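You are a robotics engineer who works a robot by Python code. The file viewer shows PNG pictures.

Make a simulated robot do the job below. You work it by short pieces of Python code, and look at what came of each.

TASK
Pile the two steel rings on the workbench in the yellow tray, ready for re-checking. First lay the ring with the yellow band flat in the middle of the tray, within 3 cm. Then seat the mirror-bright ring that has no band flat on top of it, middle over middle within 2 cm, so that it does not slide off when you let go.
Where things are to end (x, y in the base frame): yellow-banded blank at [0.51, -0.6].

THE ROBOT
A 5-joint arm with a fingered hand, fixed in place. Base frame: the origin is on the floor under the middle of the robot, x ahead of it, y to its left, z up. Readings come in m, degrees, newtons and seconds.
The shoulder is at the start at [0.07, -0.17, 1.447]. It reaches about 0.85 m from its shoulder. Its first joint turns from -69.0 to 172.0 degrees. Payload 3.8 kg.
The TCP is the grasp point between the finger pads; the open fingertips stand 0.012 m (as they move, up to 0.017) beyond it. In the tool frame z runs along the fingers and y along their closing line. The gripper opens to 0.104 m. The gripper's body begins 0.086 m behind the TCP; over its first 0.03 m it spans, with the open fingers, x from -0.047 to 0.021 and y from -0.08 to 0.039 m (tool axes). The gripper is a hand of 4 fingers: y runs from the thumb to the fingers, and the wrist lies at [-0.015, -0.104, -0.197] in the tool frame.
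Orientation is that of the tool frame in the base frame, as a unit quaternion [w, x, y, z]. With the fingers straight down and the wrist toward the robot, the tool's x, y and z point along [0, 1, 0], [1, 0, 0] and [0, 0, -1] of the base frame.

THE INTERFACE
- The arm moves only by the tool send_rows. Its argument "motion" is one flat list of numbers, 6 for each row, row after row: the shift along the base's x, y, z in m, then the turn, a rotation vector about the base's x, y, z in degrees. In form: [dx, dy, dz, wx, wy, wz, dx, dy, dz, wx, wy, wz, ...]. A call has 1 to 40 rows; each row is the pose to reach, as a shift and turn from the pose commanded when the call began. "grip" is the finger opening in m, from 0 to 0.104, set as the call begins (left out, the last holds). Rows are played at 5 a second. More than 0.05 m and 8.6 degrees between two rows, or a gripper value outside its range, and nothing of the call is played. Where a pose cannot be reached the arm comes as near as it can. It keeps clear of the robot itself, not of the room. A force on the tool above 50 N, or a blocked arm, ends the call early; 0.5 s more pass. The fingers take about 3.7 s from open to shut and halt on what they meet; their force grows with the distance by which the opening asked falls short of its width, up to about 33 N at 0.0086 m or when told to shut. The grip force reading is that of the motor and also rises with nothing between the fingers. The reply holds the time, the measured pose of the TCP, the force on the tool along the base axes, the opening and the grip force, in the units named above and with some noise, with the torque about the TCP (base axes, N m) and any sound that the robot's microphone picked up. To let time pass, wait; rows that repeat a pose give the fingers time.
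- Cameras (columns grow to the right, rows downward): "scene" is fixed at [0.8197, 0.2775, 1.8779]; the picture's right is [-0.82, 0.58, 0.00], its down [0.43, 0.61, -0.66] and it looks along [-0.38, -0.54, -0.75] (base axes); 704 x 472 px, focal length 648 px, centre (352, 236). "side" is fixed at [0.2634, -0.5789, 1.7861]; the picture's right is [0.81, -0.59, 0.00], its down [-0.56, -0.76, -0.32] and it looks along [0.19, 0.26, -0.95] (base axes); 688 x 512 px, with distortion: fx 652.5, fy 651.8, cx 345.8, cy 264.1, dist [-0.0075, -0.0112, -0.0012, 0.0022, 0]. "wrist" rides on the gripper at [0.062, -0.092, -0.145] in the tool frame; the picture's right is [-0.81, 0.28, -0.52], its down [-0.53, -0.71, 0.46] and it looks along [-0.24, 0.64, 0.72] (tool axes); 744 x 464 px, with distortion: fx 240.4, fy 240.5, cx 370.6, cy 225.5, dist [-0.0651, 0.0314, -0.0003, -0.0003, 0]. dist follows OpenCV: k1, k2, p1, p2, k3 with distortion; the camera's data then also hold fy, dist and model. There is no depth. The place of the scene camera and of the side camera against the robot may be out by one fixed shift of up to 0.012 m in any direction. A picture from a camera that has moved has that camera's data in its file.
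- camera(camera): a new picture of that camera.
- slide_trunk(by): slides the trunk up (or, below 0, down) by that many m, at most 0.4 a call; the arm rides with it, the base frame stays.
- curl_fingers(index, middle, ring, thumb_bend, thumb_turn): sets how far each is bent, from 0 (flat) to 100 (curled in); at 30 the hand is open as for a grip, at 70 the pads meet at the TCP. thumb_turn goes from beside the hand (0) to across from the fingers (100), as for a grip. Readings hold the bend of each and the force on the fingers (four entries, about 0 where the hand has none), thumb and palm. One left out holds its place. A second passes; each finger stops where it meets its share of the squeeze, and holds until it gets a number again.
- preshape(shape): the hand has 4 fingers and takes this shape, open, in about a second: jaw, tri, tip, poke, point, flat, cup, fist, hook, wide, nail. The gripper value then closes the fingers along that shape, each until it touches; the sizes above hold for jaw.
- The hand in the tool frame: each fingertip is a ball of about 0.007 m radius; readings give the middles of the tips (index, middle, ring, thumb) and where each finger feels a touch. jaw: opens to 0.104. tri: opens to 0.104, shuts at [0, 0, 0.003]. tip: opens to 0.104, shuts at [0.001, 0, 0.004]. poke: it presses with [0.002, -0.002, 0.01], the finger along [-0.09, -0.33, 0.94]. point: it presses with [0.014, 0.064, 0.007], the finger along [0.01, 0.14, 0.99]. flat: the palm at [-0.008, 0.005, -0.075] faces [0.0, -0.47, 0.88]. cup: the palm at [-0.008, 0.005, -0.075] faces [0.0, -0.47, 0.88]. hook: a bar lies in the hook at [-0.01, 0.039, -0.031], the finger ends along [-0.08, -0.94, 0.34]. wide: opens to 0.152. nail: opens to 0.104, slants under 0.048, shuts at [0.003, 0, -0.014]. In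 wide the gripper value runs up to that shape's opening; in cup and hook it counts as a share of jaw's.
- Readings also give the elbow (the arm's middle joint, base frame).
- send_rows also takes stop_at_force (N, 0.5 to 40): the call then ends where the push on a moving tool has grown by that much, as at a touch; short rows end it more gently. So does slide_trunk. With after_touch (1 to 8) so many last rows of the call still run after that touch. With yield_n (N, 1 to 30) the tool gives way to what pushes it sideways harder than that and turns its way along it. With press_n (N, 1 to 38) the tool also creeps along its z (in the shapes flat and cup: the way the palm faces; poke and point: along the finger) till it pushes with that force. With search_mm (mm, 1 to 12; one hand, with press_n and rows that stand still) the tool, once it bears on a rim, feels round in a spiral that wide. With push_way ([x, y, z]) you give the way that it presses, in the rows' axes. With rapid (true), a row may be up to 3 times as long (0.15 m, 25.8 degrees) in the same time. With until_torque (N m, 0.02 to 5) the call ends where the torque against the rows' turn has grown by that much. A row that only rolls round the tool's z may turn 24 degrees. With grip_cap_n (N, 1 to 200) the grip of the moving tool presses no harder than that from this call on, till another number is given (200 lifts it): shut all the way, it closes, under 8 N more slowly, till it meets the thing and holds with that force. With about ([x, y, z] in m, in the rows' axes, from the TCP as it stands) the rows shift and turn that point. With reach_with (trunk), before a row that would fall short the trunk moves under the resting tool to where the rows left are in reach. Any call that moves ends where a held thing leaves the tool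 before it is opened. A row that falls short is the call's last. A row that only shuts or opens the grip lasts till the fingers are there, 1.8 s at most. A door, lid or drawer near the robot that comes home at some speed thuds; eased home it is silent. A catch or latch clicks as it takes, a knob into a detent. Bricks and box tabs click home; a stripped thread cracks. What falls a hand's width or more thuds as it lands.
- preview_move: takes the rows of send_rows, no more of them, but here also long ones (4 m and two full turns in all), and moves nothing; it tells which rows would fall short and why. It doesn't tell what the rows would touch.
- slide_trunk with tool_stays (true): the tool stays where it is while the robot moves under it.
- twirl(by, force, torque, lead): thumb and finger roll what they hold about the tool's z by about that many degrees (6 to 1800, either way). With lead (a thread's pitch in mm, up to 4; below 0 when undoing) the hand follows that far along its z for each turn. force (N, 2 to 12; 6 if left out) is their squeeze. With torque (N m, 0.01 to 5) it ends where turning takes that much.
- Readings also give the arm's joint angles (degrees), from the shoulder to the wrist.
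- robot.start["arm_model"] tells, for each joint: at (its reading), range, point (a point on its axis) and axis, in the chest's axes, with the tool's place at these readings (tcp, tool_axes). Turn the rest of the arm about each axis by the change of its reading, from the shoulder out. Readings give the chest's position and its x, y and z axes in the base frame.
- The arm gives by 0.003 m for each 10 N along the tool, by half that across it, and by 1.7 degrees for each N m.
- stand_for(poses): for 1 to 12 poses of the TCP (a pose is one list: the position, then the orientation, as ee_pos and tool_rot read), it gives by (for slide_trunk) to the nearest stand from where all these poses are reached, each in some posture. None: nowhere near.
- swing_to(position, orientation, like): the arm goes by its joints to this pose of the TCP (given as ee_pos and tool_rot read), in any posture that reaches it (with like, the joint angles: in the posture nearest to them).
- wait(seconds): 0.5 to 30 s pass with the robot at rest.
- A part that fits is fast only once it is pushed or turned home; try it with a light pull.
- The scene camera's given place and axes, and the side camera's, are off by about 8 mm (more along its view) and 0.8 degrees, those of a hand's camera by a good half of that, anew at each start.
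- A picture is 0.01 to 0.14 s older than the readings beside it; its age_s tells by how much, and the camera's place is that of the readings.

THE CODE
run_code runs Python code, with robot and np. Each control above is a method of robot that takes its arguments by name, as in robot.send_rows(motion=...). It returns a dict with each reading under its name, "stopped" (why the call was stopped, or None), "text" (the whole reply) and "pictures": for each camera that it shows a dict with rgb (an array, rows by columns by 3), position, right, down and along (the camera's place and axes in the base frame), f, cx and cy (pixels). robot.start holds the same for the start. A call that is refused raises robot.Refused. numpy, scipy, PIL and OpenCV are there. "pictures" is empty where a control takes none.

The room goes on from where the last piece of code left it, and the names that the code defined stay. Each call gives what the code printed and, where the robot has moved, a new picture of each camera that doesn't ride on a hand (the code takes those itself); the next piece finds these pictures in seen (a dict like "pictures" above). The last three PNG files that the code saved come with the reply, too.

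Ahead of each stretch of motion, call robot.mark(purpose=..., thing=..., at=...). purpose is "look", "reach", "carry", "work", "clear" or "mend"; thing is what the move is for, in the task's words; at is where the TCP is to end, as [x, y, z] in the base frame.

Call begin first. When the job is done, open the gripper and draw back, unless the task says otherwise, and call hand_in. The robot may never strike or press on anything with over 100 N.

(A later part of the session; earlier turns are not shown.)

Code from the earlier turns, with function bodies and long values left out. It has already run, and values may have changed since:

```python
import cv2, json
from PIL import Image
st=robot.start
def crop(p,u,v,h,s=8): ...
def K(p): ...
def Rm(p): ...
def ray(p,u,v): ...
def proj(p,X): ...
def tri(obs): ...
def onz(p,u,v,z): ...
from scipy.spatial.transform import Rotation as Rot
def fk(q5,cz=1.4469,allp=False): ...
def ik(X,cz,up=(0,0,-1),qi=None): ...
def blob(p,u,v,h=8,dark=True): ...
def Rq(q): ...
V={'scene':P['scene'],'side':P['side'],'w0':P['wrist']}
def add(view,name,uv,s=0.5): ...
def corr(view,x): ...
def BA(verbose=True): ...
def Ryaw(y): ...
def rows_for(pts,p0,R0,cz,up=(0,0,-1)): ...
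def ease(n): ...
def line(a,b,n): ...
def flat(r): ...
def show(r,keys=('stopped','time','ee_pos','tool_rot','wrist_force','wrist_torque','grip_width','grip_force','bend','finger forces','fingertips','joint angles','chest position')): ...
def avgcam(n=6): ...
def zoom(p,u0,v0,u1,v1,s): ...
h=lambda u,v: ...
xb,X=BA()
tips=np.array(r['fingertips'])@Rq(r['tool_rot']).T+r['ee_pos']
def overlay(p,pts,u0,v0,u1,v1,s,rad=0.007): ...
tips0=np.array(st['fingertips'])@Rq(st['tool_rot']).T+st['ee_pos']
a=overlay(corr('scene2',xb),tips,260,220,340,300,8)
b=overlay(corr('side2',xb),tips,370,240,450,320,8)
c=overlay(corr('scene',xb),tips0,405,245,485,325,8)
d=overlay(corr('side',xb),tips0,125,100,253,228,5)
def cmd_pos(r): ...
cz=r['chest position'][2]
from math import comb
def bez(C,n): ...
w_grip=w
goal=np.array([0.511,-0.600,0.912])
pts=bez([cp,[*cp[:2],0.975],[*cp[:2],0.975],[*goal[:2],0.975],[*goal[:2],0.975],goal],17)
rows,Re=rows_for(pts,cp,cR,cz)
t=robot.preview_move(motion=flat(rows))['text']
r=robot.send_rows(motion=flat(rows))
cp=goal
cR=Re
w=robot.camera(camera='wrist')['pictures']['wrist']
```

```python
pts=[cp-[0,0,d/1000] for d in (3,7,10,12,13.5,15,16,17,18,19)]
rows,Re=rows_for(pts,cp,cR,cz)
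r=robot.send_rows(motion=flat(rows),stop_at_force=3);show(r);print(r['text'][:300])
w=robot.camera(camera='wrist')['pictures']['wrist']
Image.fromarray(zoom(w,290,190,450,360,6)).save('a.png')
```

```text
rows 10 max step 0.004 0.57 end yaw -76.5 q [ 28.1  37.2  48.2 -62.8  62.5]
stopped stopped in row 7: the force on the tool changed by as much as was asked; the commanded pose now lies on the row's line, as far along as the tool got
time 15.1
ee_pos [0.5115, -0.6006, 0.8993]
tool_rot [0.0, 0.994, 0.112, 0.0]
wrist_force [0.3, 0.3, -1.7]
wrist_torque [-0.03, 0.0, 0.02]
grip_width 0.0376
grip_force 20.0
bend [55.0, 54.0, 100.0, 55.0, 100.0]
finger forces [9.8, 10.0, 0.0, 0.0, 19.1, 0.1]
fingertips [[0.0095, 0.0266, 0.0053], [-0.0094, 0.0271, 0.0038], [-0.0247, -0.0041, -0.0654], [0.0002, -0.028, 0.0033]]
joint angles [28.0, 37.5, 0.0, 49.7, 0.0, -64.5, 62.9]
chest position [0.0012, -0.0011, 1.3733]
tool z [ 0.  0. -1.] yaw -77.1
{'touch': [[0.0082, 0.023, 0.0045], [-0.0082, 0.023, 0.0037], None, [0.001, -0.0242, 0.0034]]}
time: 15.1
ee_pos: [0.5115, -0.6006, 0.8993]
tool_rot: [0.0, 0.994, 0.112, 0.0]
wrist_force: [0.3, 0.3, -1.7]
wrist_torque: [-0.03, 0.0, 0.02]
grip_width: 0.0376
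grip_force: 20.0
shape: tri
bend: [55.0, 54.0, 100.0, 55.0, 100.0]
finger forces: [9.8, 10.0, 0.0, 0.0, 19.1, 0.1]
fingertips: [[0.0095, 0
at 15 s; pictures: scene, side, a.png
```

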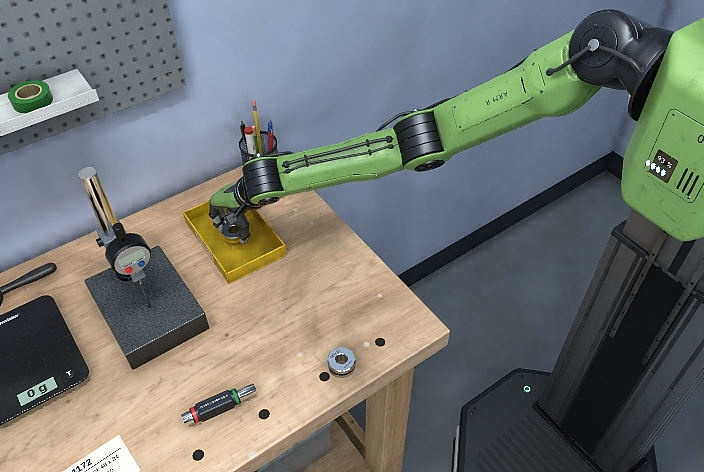

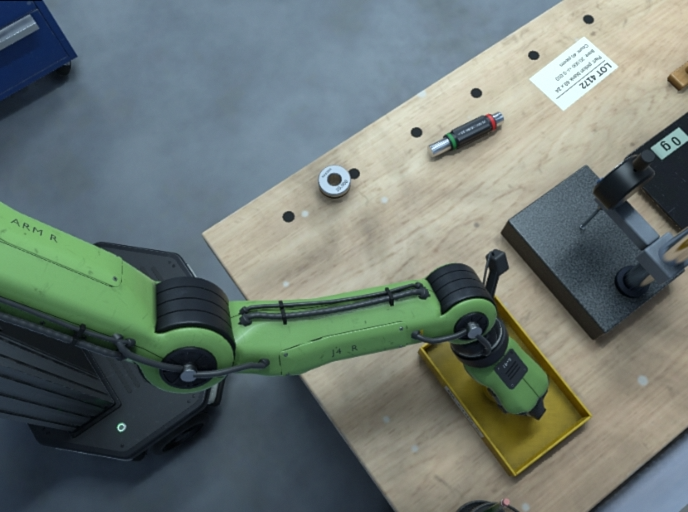

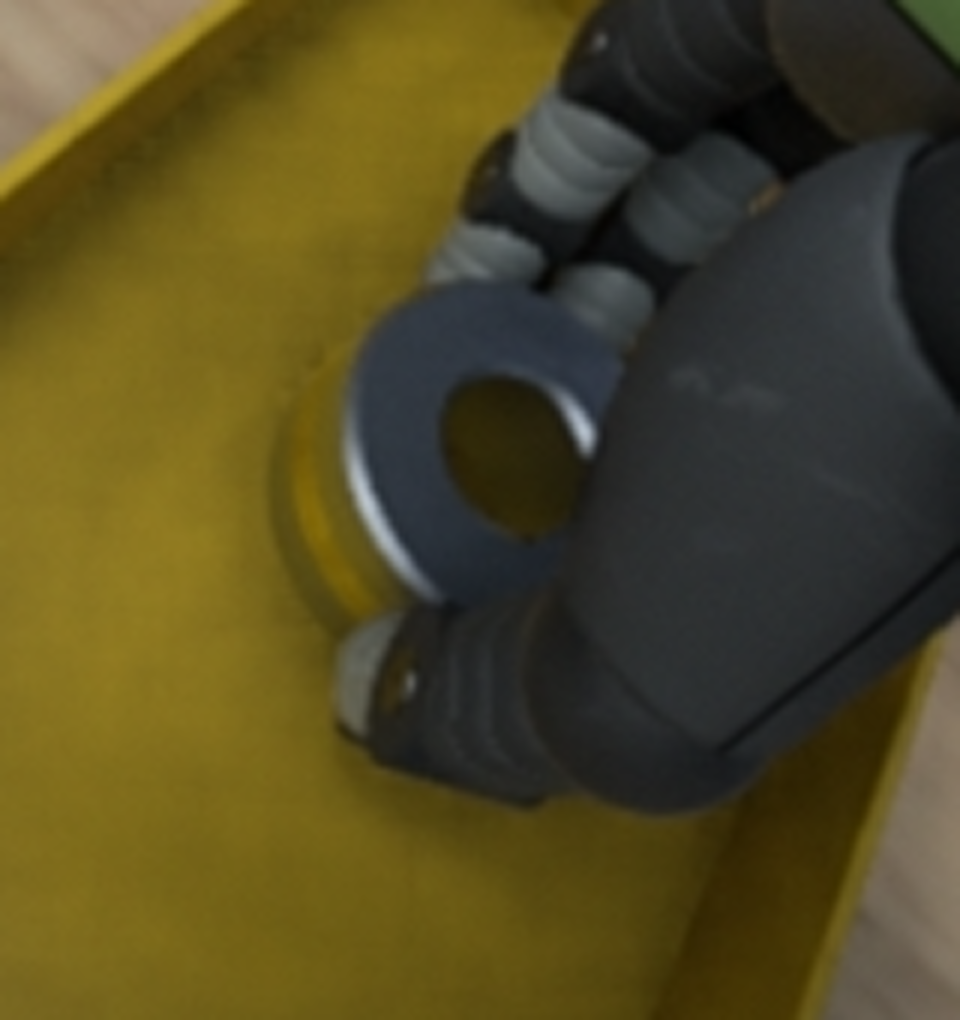

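```python
Yplace=np.array(r['ee_pos'])
robot.mark(purpose='clear',thing='ring with the yellow band',at=[float(v) for v in Yplace])
r=robot.send_rows(motion=[0]*6,grip=0.074);show(r)
V['w3']=robot.camera(camera='wrist')['pictures']['wrist']
Image.fromarray(zoom(V['w3'],290,190,450,360,6)).save('a.png')
assert r['grip_width']>0.066 and max(r['finger forces'])<1
cR=Rq(r['tool_rot']);cp=cmd_pos(r)
U,_,Vt=np.linalg.svd(ik(cp,cz)[3]);cR=U@Vt;print('cmd',cp,ik(cp,cz)[2])
goal=np.array([0.5037,-0.2248,0.8955])
pts=bez([cp,[*cp[:2],0.975],[*cp[:2],0.975],[*cp[:2],0.975],[*goal[:2],0.965],[*goal[:2],0.965],[*goal[:2],0.965],goal],20)
print(pts.round(3))
rows,Re=rows_for(pts,cp,cR,cz)
t=robot.preview_move(motion=flat(rows))['text'];print(t)
assert 'every row is in reach' in t
robot.mark(purpose='reach',thing='mirror-bright ring',at=[float(v) for v in goal])
r=robot.send_rows(motion=flat(rows));show(r);cp=goal;cR=Re
V['w4']=robot.camera(camera='wrist')['pictures']['wrist']
Image.fromarray(zoom(V['w4'],290,190,450,360,6)).save('b.png')
```

```text
stopped None
time 16.4
ee_pos [0.5123, -0.5993, 0.8994]
tool_rot [-0.001, 0.994, 0.112, 0.0]
wrist_force [0.1, 0.3, 0.6]
wrist_torque [0.05, -0.01, 0.0]
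grip_width 0.0761
grip_force 0.0
bend [41.0, 41.0, 96.0, 41.0, 99.0]
finger forces [0.1, 0.0, 0.0, 0.0, 0.0, 0.0]
fingertips [[0.0081, 0.0437, 0.004], [-0.0087, 0.044, 0.005], [-0.0254, -0.0069, -0.0554], [0.0002, -0.0456, 0.0031]]
joint angles [28.0, 37.4, 0.0, 49.7, 0.0, -64.5, 63.0]
chest position [0.0011, -0.0009, 1.3734]
tool z [-2.e-04  2.e-03 -1.e+00] yaw -77.1
{}
cmd [ 0.51107762 -0.60021386  0.89944395] -77.4717321094583
[[ 0.511 -0.6    0.908]
 [ 0.511 -0.6    0.92 ]
 [ 0.511 -0.599  0.937]
 [ 0.511 -0.592  0.956]
 [ 0.51  -0.57   0.965]
 [ 0.51  -0.543  0.968]
 [ 0.509 -0.513  0.97 ]
 [ 0.509 -0.481  0.97 ]
 [ 0.508 -0.448  0.97 ]
 [ 0.507 -0.414  0.969]
 [ 0.507 -0.38   0.968]
 [ 0.506 -0.347  0.967]
 [ 0.505 -0.315  0.965]
 [ 0.505 -0.286  0.962]
 [ 0.504 -0.259  0.958]
 [ 0.504 -0.236  0.95 ]
 [ 0.504 -0.226  0.933]
 [ 0.504 -0.225  0.916]
 [ 0.504 -0.225  0.904]
 [ 0.504 -0.225  0.896]]
rows 20 max step 0.0339 7.86 end yaw -12.7 q [  3.1   9.1 103.6 -70.8  15.2]
every row is in reach
fingertips at the last pose, as now bent (base frame): [[0.548, -0.226, 0.891], [0.545, -0.242, 0.891], [0.492, -0.247, 0.951], [0.46, -0.215, 0.892]]
stopped None
time 20.8
ee_pos [0.5032, -0.2239, 0.8949]
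tool_rot [-0.001, 0.778, 0.628, -0.002]
wrist_force [-0.5, -0.1, 0.0]
wrist_torque [0.02, 0.0, -0.01]
grip_width 0.0761
grip_force 0.0
bend [41.0, 41.0, 95.0, 41.0, 99.0]
finger forces [0.1, 0.0, 0.0, 0.1, 0.1, 0.0]
fingertips [[0.0081, 0.0437, 0.004], [-0.0087, 0.044, 0.005], [-0.0254, -0.0069, -0.0554], [0.0002, -0.0456, 0.0031]]
joint angles [3.4, 8.8, 0.0, 103.5, 0.0, -71.1, 14.4]
chest position [0.0011, -0.0009, 1.3734]
tool z [-0.0044 -0.001  -1.    ] yaw -12.2
{}
at 21 s; pictures: scene, side, a.png, b.png
```

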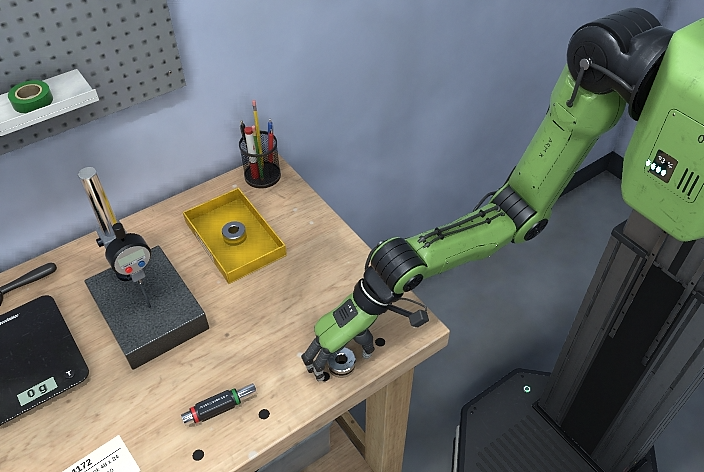

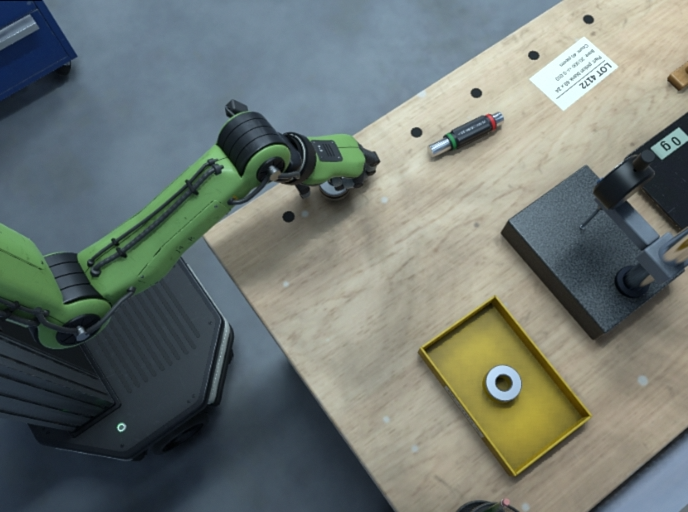

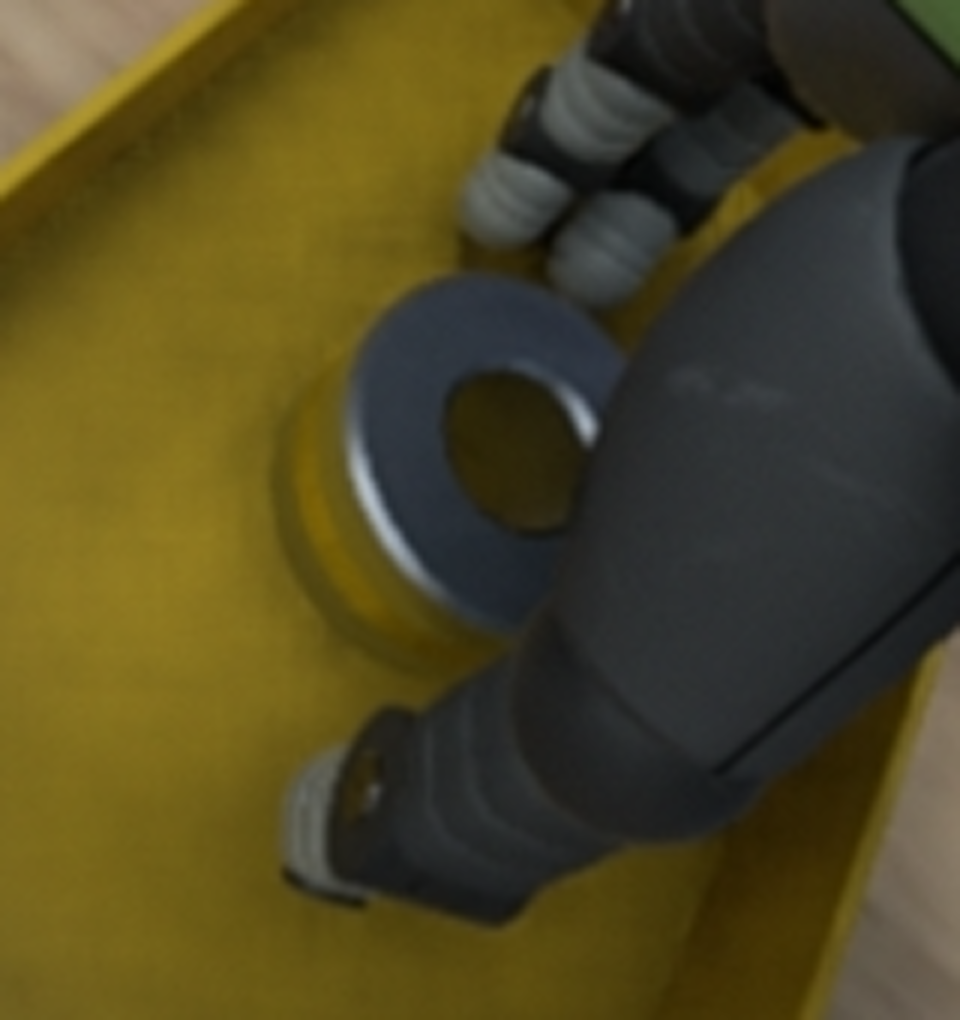

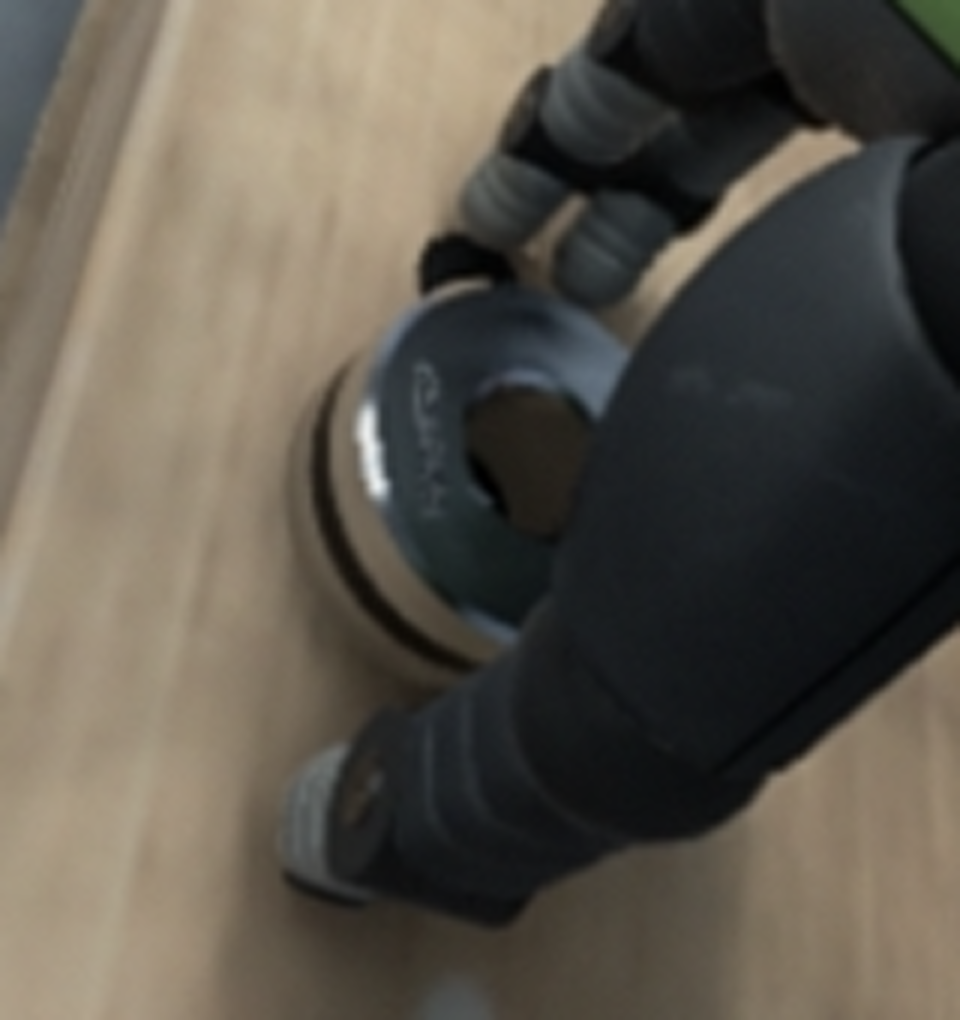

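```python
r=robot.send_rows(motion=[0]*6,grip=0.0,grip_cap_n=20);show(r)
Bgrip=np.array(r['ee_pos'])
w=robot.camera(camera='wrist')['pictures']['wrist']
Image.fromarray(zoom(w,290,190,450,360,6)).save('a.png')
V['scene3']=robot.camera(camera='scene')['pictures']['scene'];V['side3']=robot.camera(camera='side')['pictures']['side']
def ringov(p,c,u0,v0,u1,v1,s,rads=(0.024,0.010)):
    im=zoom(p,u0,v0,u1,v1,s).copy();a=np.linspace(0,2*np.pi,48)
    for R_ in rads:
        uv=(proj(p,np.array(c)+R_*np.c_[np.cos(a),np.sin(a),0*a])+.5-[u0,v0])*s
        for u,v in uv: cv2.circle(im,(int(u),int(v)),1,(255,0,0),-1)
    return im
c=[0.5115,-0.6005,0.908]
Image.fromarray(np.hstack([ringov(corr('scene3',xb),c,204,203,264,263,9),ringov(corr('side3',xb),c,474,354,534,414,9)])).save('b.png')
```

```text
stopped None
time 23.3
ee_pos [0.5034, -0.2238, 0.8951]
tool_rot [-0.001, 0.778, 0.628, -0.002]
wrist_force [0.5, 0.4, 0.6]
wrist_torque [-0.03, 0.0, -0.01]
grip_width 0.0384
grip_force 13.9
bend [57.0, 55.0, 99.0, 55.0, 100.0]
finger forces [8.7, 9.0, 0.0, 0.1, 16.5, 0.1]
fingertips [[0.0091, 0.0243, 0.0038], [-0.0085, 0.0269, 0.0031], [-0.0245, -0.0074, -0.061], [0.0003, -0.0288, 0.0029]]
joint angles [3.4, 8.9, 0.0, 103.5, 0.0, -71.1, 14.5]
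chest position [0.0, 0.0003, 1.3724]
tool z [-0.0044 -0.001  -1.    ] yaw -12.2
{'touch': [[0.007, 0.0202, 0.0045], [-0.0082, 0.0227, 0.003], None, [0.0005, -0.0238, 0.003]]}
at 23 s; pictures: scene, side, a.png, b.png
```

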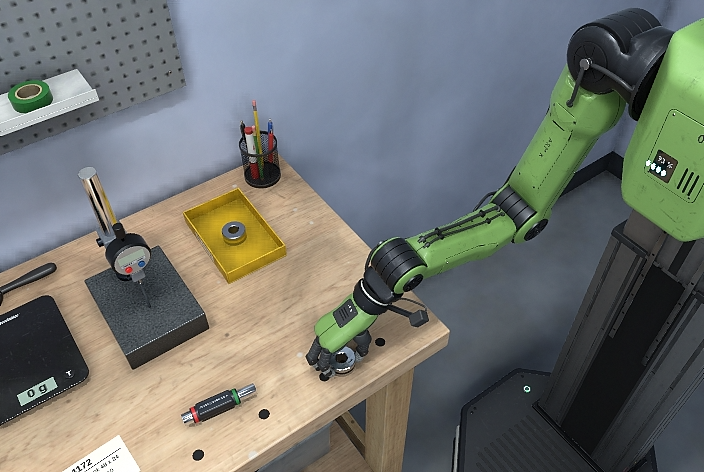

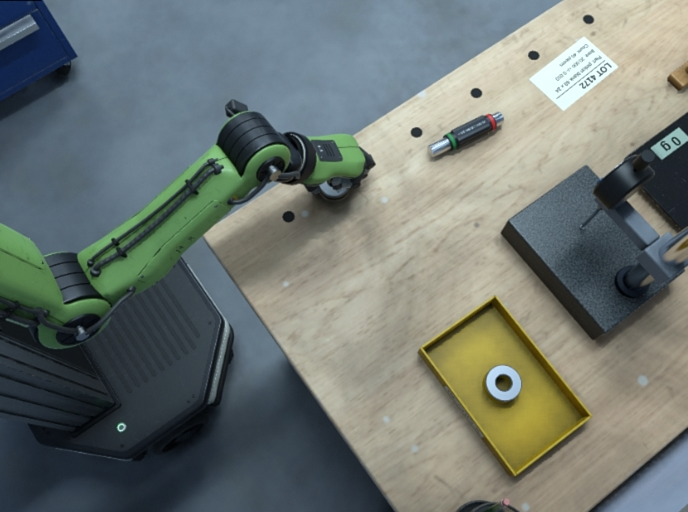

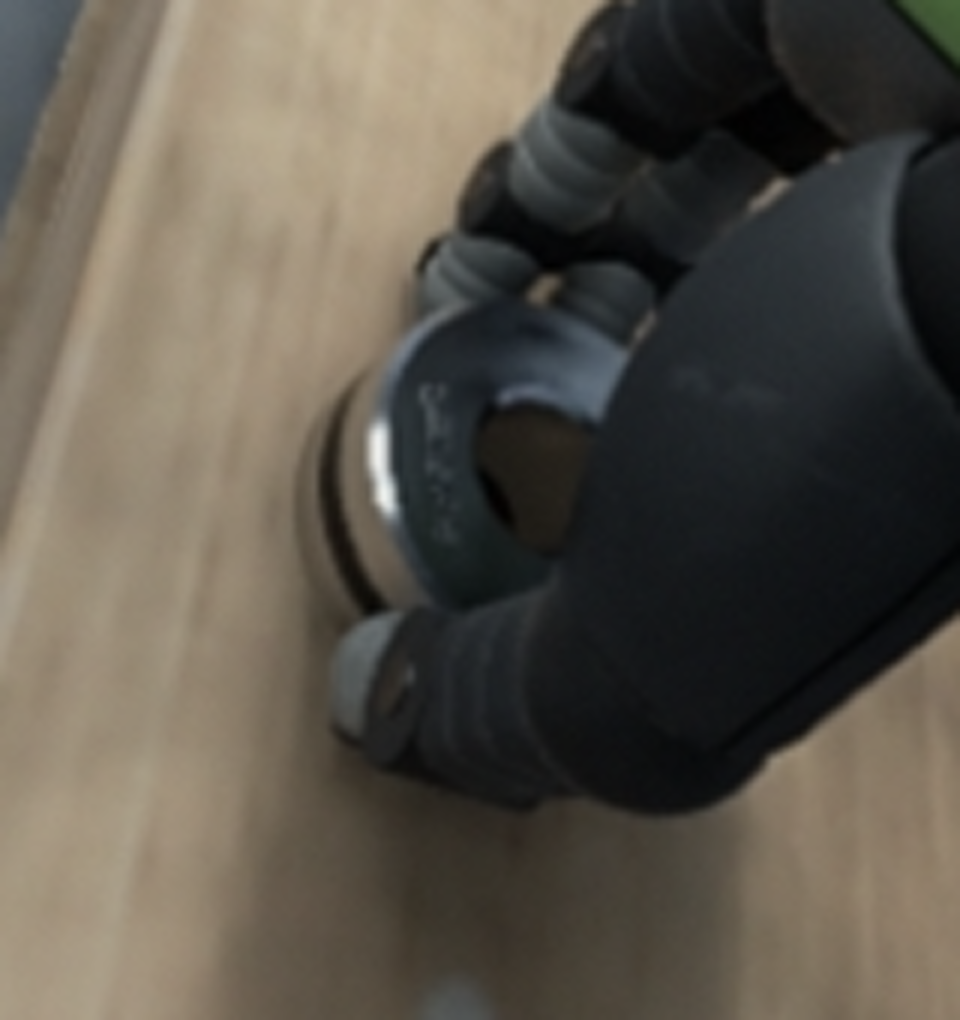

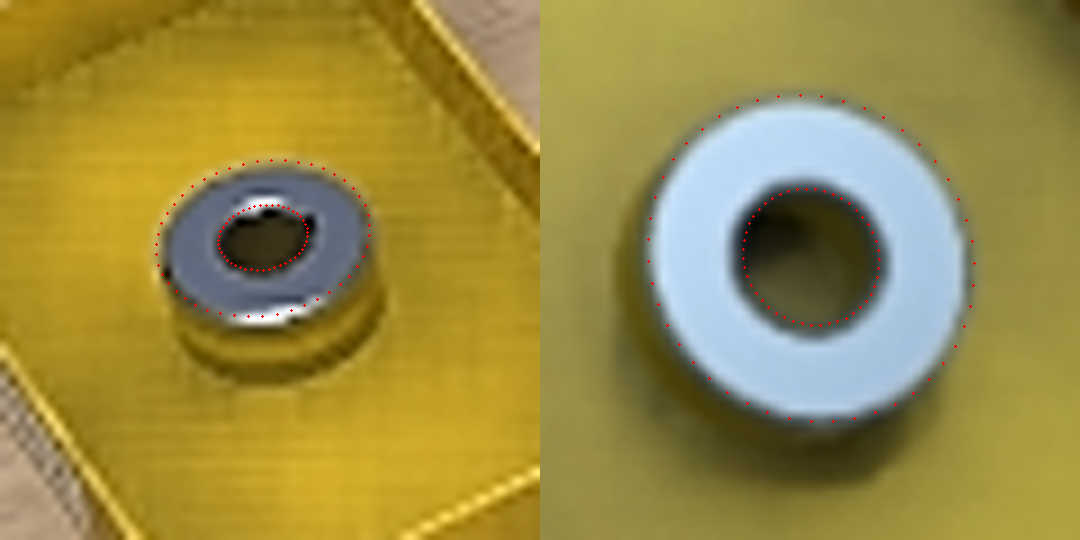

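```python
def inhand(w,r,uv6,ztool):
    p=corr(('w',w),xb);R=Rq(r['tool_rot']);o,d=ray(p,290+uv6[0]/6-.5,190+uv6[1]/6-.5)
    o=R.T@(o-r['ee_pos']);d=R.T@d;return o+d*(ztool-o[2])/d[2]
offB=inhand(w,r,(548,473),-0.008);offY=inhand(w,r,(517,455),-0.008);print(offB,offY)
off=offB-offY;off[2]=0
Yc=np.array([0.5113,-0.6004,0.9075])
goal=np.array([Yc[0],Yc[1],0.936])-Ryaw(-82)@off;print(goal)
pts=bez([cp,[*cp[:2],0.97],[*cp[:2],0.97],[*cp[:2],0.97],[*goal[:2],0.985],[*goal[:2],0.985],[*goal[:2],0.985],goal],24)
print(pts.round(3))
rows,Re=rows_for(pts,cp,cR,cz)
t=robot.preview_move(motion=flat(rows))['text'];print(t)
assert 'every row is in reach' in t
robot.mark(purpose='carry',thing='mirror-bright ring',at=[float(goal[0]),float(goal[1]),0.923])
r=robot.send_rows(motion=flat(rows));show(r);cp=goal;cR=Re
w=robot.camera(camera='wrist')['pictures']['wrist']
Image.fromarray(zoom(w,290,190,450,360,6)).save('a.png')
s=robot.camera(camera='scene')['pictures']['scene']
Image.fromarray(zoom(s,194,180,274,260,10)).save('b.png')
```

```text
[-0.00318951 -0.00017059 -0.008     ] [ 0.00156691 -0.00030692 -0.008     ]
[ 0.51599116 -0.59960303  0.936     ]
[[ 0.504 -0.225  0.902]
 [ 0.504 -0.225  0.911]
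 [ 0.504 -0.225  0.923]
 [ 0.504 -0.226  0.938]
 [ 0.504 -0.234  0.953]
 [ 0.505 -0.252  0.961]
 [ 0.505 -0.273  0.966]
 [ 0.506 -0.296  0.969]
 [ 0.507 -0.321  0.971]
 [ 0.508 -0.347  0.973]
 [ 0.509 -0.374  0.975]
 [ 0.509 -0.401  0.976]
 [ 0.51  -0.429  0.977]
 [ 0.511 -0.456  0.978]
 [ 0.512 -0.482  0.979]
 [ 0.513 -0.507  0.979]
 [ 0.514 -0.53   0.98 ]
 [ 0.514 -0.552  0.979]
 [ 0.515 -0.572  0.978]
 [ 0.516 -0.588  0.974]
 [ 0.516 -0.598  0.963]
 [ 0.516 -0.6    0.951]
 [ 0.516 -0.6    0.942]
 [ 0.516 -0.6    0.936]]
rows 24 max step 0.0273 6.33 end yaw -81.0 q [ 29.3  38.7  54.6 -72.6  64.9]
every row is in reach
fingertips at the last pose, as now bent (base frame): [[0.529, -0.621, 0.932], [0.511, -0.627, 0.933], [0.49, -0.596, 0.997], [0.511, -0.571, 0.933]]
stopped stopped in row 5: the held thing left the tool; the commanded pose is now the measured one
time 24.5
ee_pos [0.5041, -0.2273, 0.9387]
tool_rot [0.0, 0.788, 0.616, -0.002]
wrist_force [-0.5, 0.4, -1.3]
wrist_torque [0.02, -0.01, 0.02]
grip_width 0.014
grip_force 0.0
bend [66.0, 65.0, 96.0, 65.0, 100.0]
finger forces [0.0, 0.0, 0.0, 0.0, 0.0, 0.0]
fingertips [[0.0079, 0.0135, 0.0034], [-0.0091, 0.014, 0.0029], [-0.0249, -0.008, -0.056], [0.0014, -0.013, 0.0022]]
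joint angles [5.3, 9.8, 0.0, 110.1, 0.0, -79.6, 16.2]
chest position [-0.0002, 0.0003, 1.3724]
tool z [-0.0032 -0.0025 -1.    ] yaw -14.0
{}
at 25 s; pictures: scene, side, a.png, b.png
```

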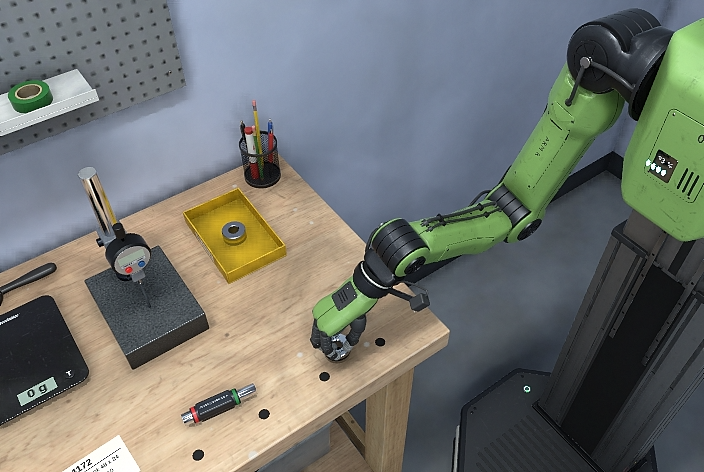

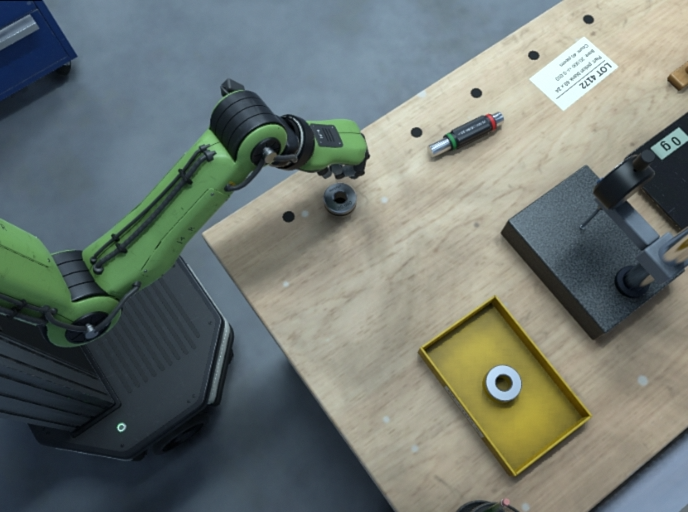

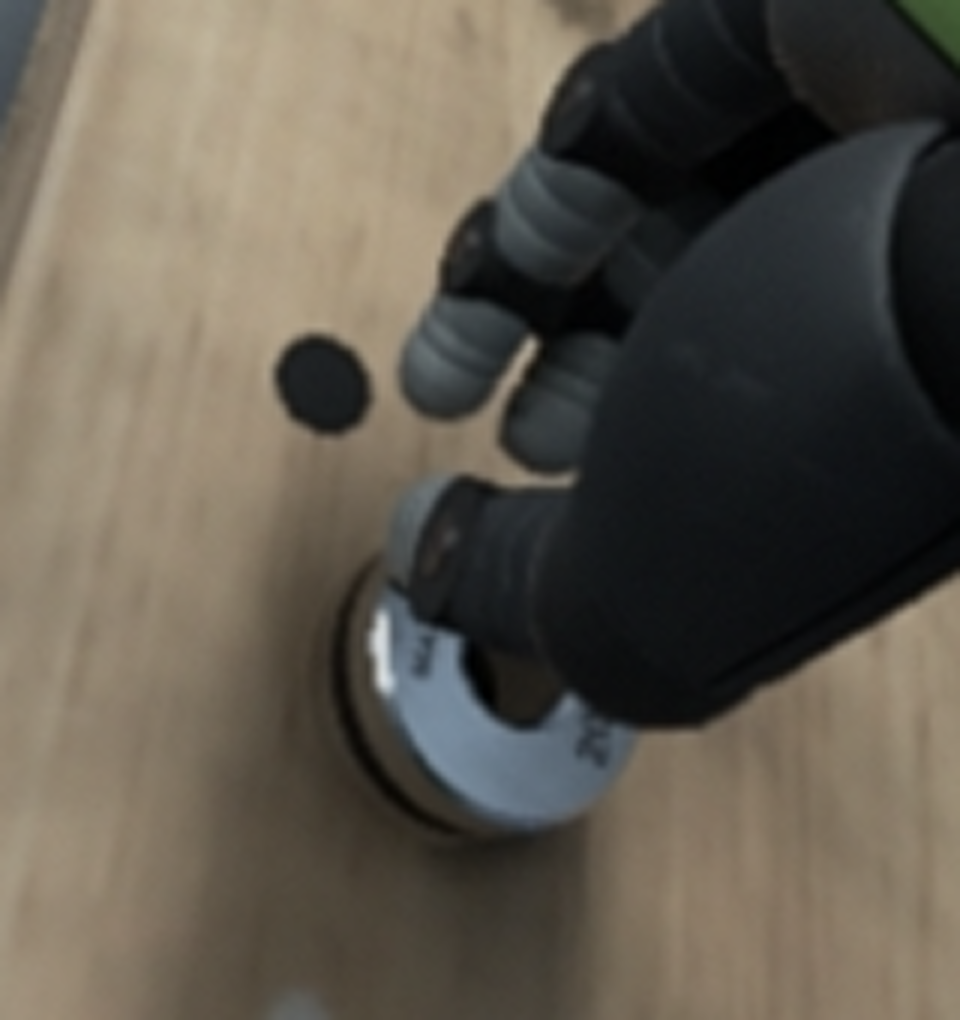

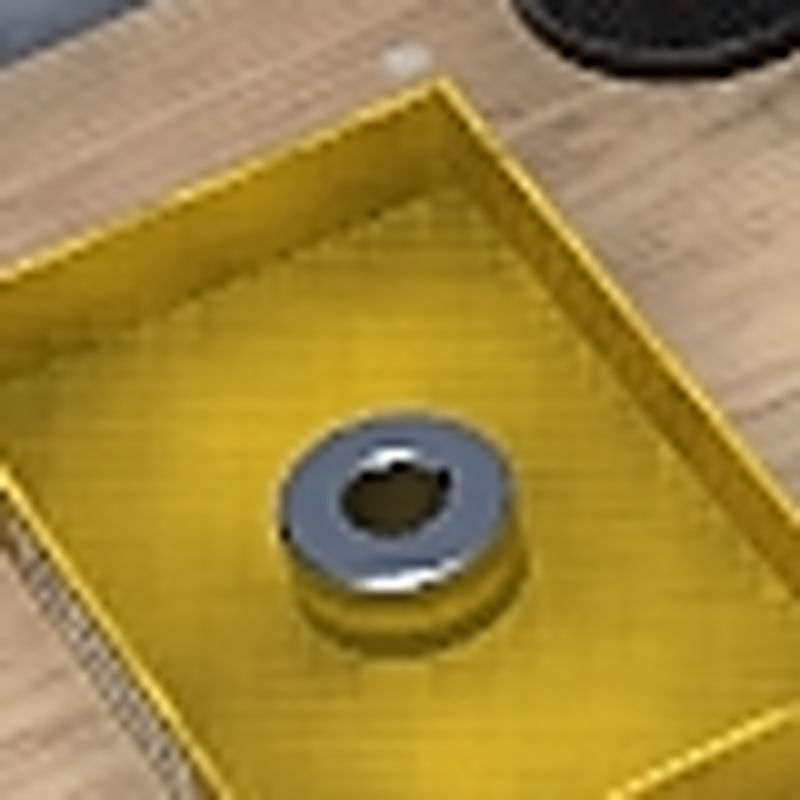

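```python
print(r['text'])
r_slip=r
V['w5']=w;V['scene5']=s;V['side5']=robot.camera(camera='side')['pictures']['side']
Bc=onz(corr('side5',xb),340,198.5,0.9036);print(Bc)
a=ringov(corr('side5',xb),Bc,310,168,370,228,9);b=ringov(corr('w5',xb),Bc,330,255,420,345,6)
c=ringov(corr('w4',xb),X['B'],330,220,420,310,6)
Rg=Rq([0.0, 0.942, 0.337, -0.002]);tg=np.array([[0.0095, 0.0266, 0.0053], [-0.0092, 0.0284, 0.0038], [0.0002, -0.028, 0.0033]])@Rg.T+[0.4668, -0.4053, 0.8944]
pg=corr(('w',w_grip),xb)
d=overlay(pg,tg,330,220,420,310,6);d2=ringov(pg,[0.4672,-0.4056,0.9036],330,220,420,310,6);m=(d2==[255,0,0]).all(2);d[m]=[255,0,0]
Image.fromarray(np.vstack([np.hstack([a,b]),np.hstack([c,d])])).save('a.png')
```

```text
time: 24.5
ee_pos: [0.5041, -0.2273, 0.9387]
tool_rot: [0.0, 0.788, 0.616, -0.002]
wrist_force: [-0.5, 0.4, -1.3]
wrist_torque: [0.02, -0.01, 0.02]
grip_width: 0.014
grip_force: 0.0
shape: tri
bend: [66.0, 65.0, 96.0, 65.0, 100.0]
finger forces: [0.0, 0.0, 0.0, 0.0, 0.0, 0.0]
fingertips: [[0.0079, 0.0135, 0.0034], [-0.0091, 0.014, 0.0029], [-0.0249, -0.008, -0.056], [0.0014, -0.013, 0.0022]]
joint angles: [5.3, 9.8, 0.0, 110.1, 0.0, -79.6, 16.2]
elbow: [0.1293, -0.2247, 1.0457]
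joints allow a turn about the tool's z of: [0.0, 0.0]
trunk travel left (down, up): [-0.825, 0.115]
chest position: [-0.0002, 0.0003, 1.3724]
chest axes: [[1.0, 0.0, 0.0], [0.0, 1.0, 0.0001], [0.0, -0.0001, 1.0]]
stopped in row 5: the held thing left the tool; the commanded pose is now the measured one
[ 0.49274671 -0.25583834  0.9036    ]
at 25 s; pictures: a.png
```

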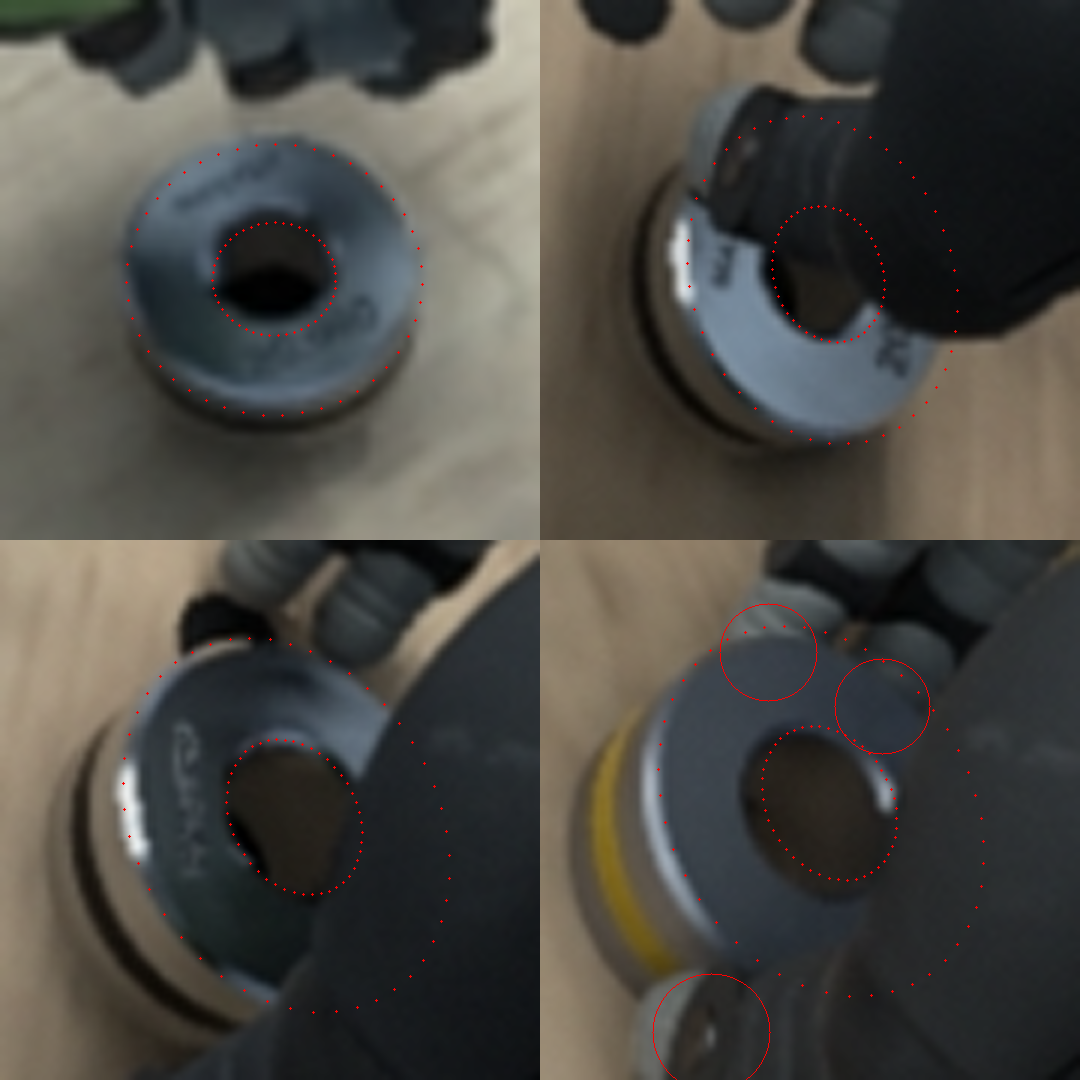

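```python
Bc=onz(corr('side5',xb),339.45,197.4,0.9036);print(Bc, onz(corr('w5',xb),330+(820-540)/6-.5,255+272/6-.5,0.9036))
up=np.array([0.10,0,-1.]);up/=np.linalg.norm(up)
ct=np.array([-0.006,0.0,0.0025])
def tcp_for(c,ct=ct,up=up):
    p=np.array(c,float)
    for _ in range(3):
        q,e,yaw,R=ik(p,cz,up);p=np.array(c)-R@ct
    return p,q,e,yaw,R
cz=1.373
for c in [(Bc[0],Bc[1],0.892),(0.5113,-0.6004,0.919),(0.5113,-0.6004,0.95),(0.5113,-0.6004,1.0)]:
    p,q,e,yaw,R=tcp_for(c);print(p.round(4),q.round(1),round(e,4),round(yaw,1),'cam',(p+R@[0.062,-0.092,-0.145]).round(3),'wrist',(p+R@[-0.015,-0.104,-0.197]).round(3))
def rows_up(pts,ups,p0,R0):
    out=[];q=None
    for p,u in zip(pts,ups):
        q,e,yaw,R=ik(np.array(p),cz,u,q);assert e<0.01
        U,_,Vt=np.linalg.svd(R);R=U@Vt
        out.append(np.r_[np.array(p)-p0,np.degrees(Rot.from_matrix(R@R0.T).as_rotvec())])
    out=np.array(out);d=np.diff(np.vstack([np.zeros(6),out]),axis=0)
    print('rows',len(out),np.linalg.norm(d[:,:3],axis=1).max().round(4),np.linalg.norm(d[:,3:],axis=1).max().round(2));return out,R
cR=Rq(r['tool_rot']);cp=cmd_pos(r);print(cp)
goal=tcp_for((Bc[0],Bc[1],0.8925))[0]
n=8
pts=bez([cp,[*goal[:2],0.935],[*goal[:2],0.925],goal],n)
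ups=[np.array([0,0,-1.])*(1-k)+up*k for k in np.clip(ease(n)*1.25,0,1)]
rows,Re=rows_up(pts,ups,cp,cR);print(pts.round(3))
print(robot.preview_move(motion=flat(rows))['text'])
```

```text
[ 0.49312334 -0.25394148  0.9036    ] [ 0.49250113 -0.25416553  0.9036    ]
[ 0.4956 -0.2488  0.8951] [  0.9  13.  104.8 -70.4  31.2] 0.0 -25.3 cam [ 0.433 -0.167  1.046] wrist [ 0.387 -0.236  1.09 ]
[ 0.517  -0.6001  0.9221] [ 27.6  38.3  54.1 -69.8  74.4] 0.0 -87.2 cam [ 0.56  -0.506  1.073] wrist [ 0.477 -0.498  1.117]
[ 0.517  -0.6005  0.9531] [ 28.6  39.5  58.5 -77.1  76.5] 0.0 -91.0 cam [ 0.566 -0.509  1.104] wrist [ 0.484 -0.496  1.148]
[ 0.517  -0.601   1.0031] [ 31.2  41.4  63.8 -87.1  78.1] 0.0 -95.8 cam [ 0.573 -0.514  1.154] wrist [ 0.493 -0.494  1.198]
[ 0.50337621 -0.22639461  0.93710964]
rows 8 0.0097 3.12
[[ 0.502 -0.23   0.937]
 [ 0.5   -0.235  0.935]
 [ 0.498 -0.242  0.932]
 [ 0.496 -0.247  0.923]
 [ 0.496 -0.248  0.914]
 [ 0.496 -0.249  0.905]
 [ 0.496 -0.249  0.899]
 [ 0.496 -0.249  0.896]]
every row is in reach
fingertips at the last pose, as now bent (base frame): [[0.51, -0.245, 0.893], [0.502, -0.261, 0.892], [0.477, -0.273, 0.949], [0.487, -0.244, 0.893]]
at 25 s; pictures: scene, side
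```

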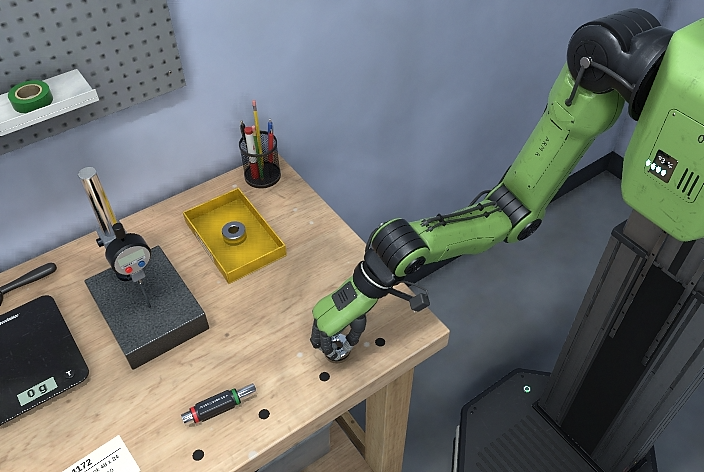

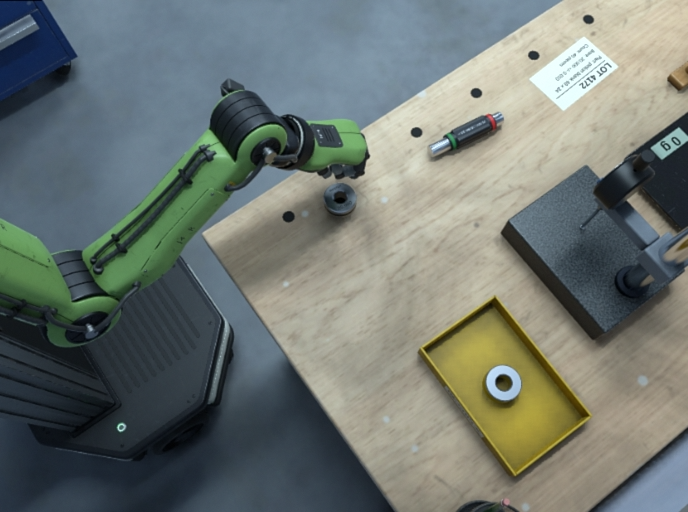

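```python
robot.mark(purpose='mend',thing='mirror-bright ring',at=[float(v) for v in goal])
r=robot.preshape(shape='jaw');show(r)
assert r['grip_width']>0.062
r=robot.send_rows(motion=flat(rows),grip=0.066,grip_cap_n=28);show(r);cp=goal;cR=Re
V['w6']=w=robot.camera(camera='wrist')['pictures']['wrist']
Image.fromarray(ringov(corr('w6',xb),Bc,290,190,450,360,6)).save('a.png')
print('ring in tool',Rq(r['tool_rot']).T@(np.array([Bc[0],Bc[1],0.892])-r['ee_pos']))
print('tips',(np.array(r['fingertips'])@Rq(r['tool_rot']).T+r['ee_pos']).round(4))
```

```text
stopped None
time 25.7
ee_pos [0.5041, -0.2272, 0.9385]
tool_rot [0.0, 0.787, 0.617, -0.002]
wrist_force [0.6, 0.0, 0.2]
wrist_torque [0.01, -0.01, 0.0]
grip_width 0.0959
grip_force 0.0
bend [33.0, 32.0, 34.0, 35.0, 98.0]
finger forces [0.0, 0.0, 0.1, 0.1, 0.0, 0.0]
fingertips [[0.0075, 0.0546, 0.0043], [-0.0108, 0.0567, 0.0053], [-0.0275, 0.0546, 0.002], [0.0003, -0.057, 0.0017]]
joint angles [5.3, 9.8, 0.0, 110.0, 0.0, -79.6, 16.1]
chest position [-0.0002, 0.0002, 1.3724]
tool z [-0.0031 -0.0025 -1.    ] yaw -13.8
{}
stopped None
time 27.8
ee_pos [0.4952, -0.2487, 0.8954]
tool_rot [-0.027, 0.844, 0.534, 0.043]
wrist_force [-0.7, -0.5, 0.1]
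wrist_torque [0.0, 0.0, -0.02]
grip_width 0.0683
grip_force 0.1
bend [44.0, 45.0, 44.0, 43.0, 99.0]
finger forces [0.0, 0.1, 0.1, 0.0, 0.0, 0.0]
fingertips [[0.0053, 0.0403, 0.0037], [-0.0103, 0.0406, 0.004], [-0.027, 0.0412, -0.0002], [0.0, -0.041, 0.0029]]
joint angles [1.0, 13.0, 0.0, 105.2, 0.0, -70.8, 31.3]
chest position [-0.0002, 0.0001, 1.3724]
tool z [ 0.0437  0.0915 -0.9948] yaw -25.4
{}
ring in tool [-0.00594165  0.00036701  0.00281207]
tips [[ 0.534  -0.2609  0.8923]
 [ 0.5277 -0.275   0.8904]
 [ 0.5209 -0.2906  0.8929]
 [ 0.4583 -0.2309  0.8925]]
at 28 s; pictures: scene, side, a.png
```

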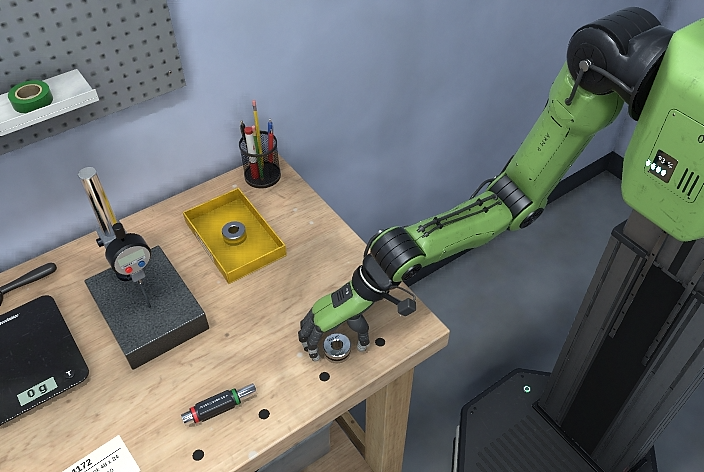

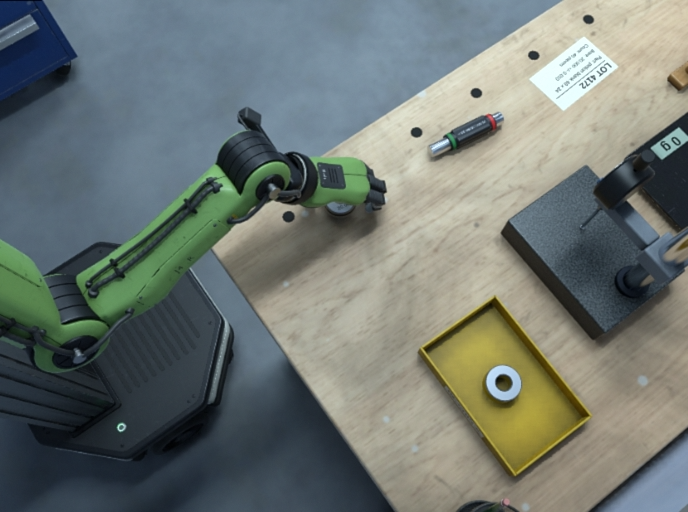

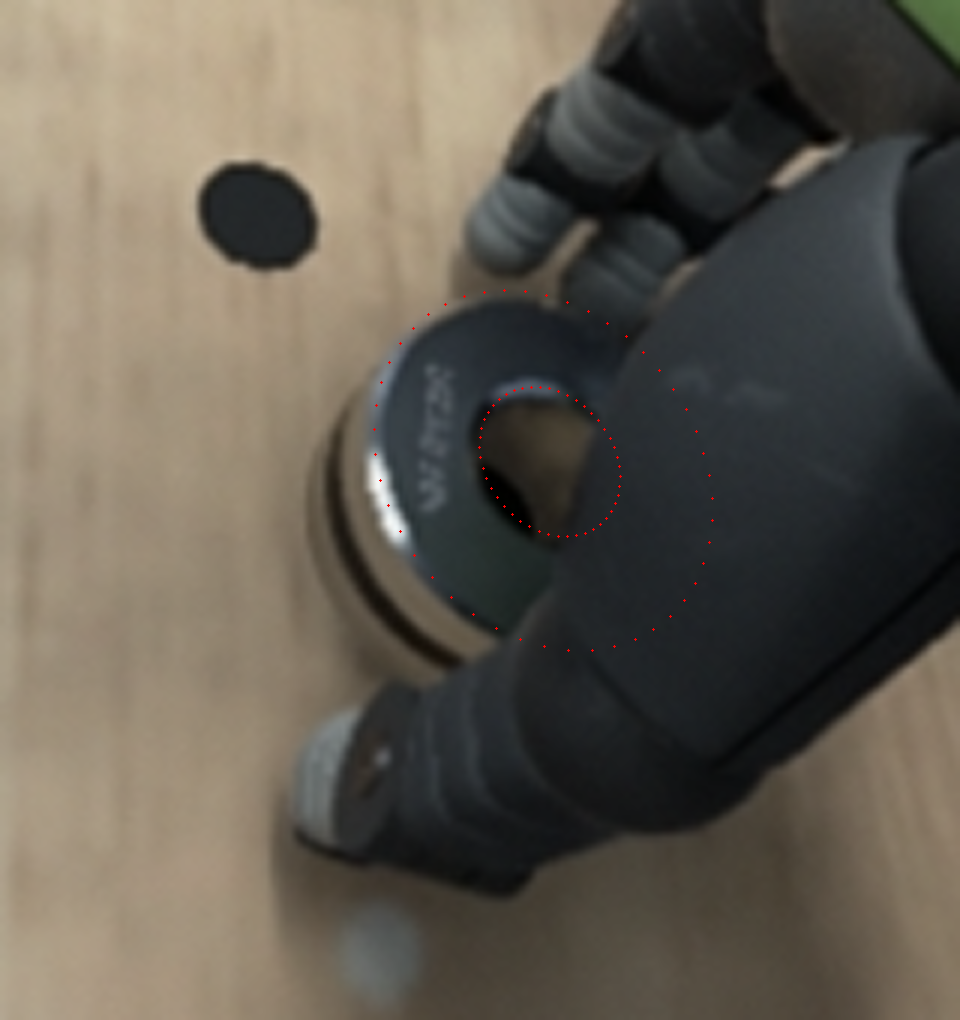

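```python
r=robot.curl_fingers(index=53.7,middle=52.2,ring=59.3,thumb_bend=53);show(r)
V['w7']=w=robot.camera(camera='wrist')['pictures']['wrist']
Image.fromarray(ringov(corr('w7',xb),Bc,290,190,450,360,6)).save('a.png')
```

```text
stopped None
time 29.0
ee_pos [0.4957, -0.2486, 0.8955]
tool_rot [-0.027, 0.844, 0.533, 0.044]
wrist_force [-0.1, -0.4, 0.6]
wrist_torque [0.01, -0.03, -0.01]
grip_width 0.0447
grip_force 0.2
bend [53.0, 52.0, 59.0, 54.0, 100.0]
finger forces [0.0, 1.0, 0.1, 0.1, 0.3, 0.0]
fingertips [[0.006, 0.0292, 0.0041], [-0.0113, 0.0303, 0.0038], [-0.0288, 0.0224, 0.0004], [0.001, -0.0301, 0.0023]]
joint angles [1.1, 13.0, 0.0, 105.1, 0.0, -70.8, 31.3]
chest position [0.0, 0.0001, 1.3724]
tool z [ 0.0455  0.0926 -0.9947] yaw -25.5
{'touch': [None, [-0.0112, 0.0246, 0.0038], None, None]}
at 29 s; pictures: scene, side, a.png
```

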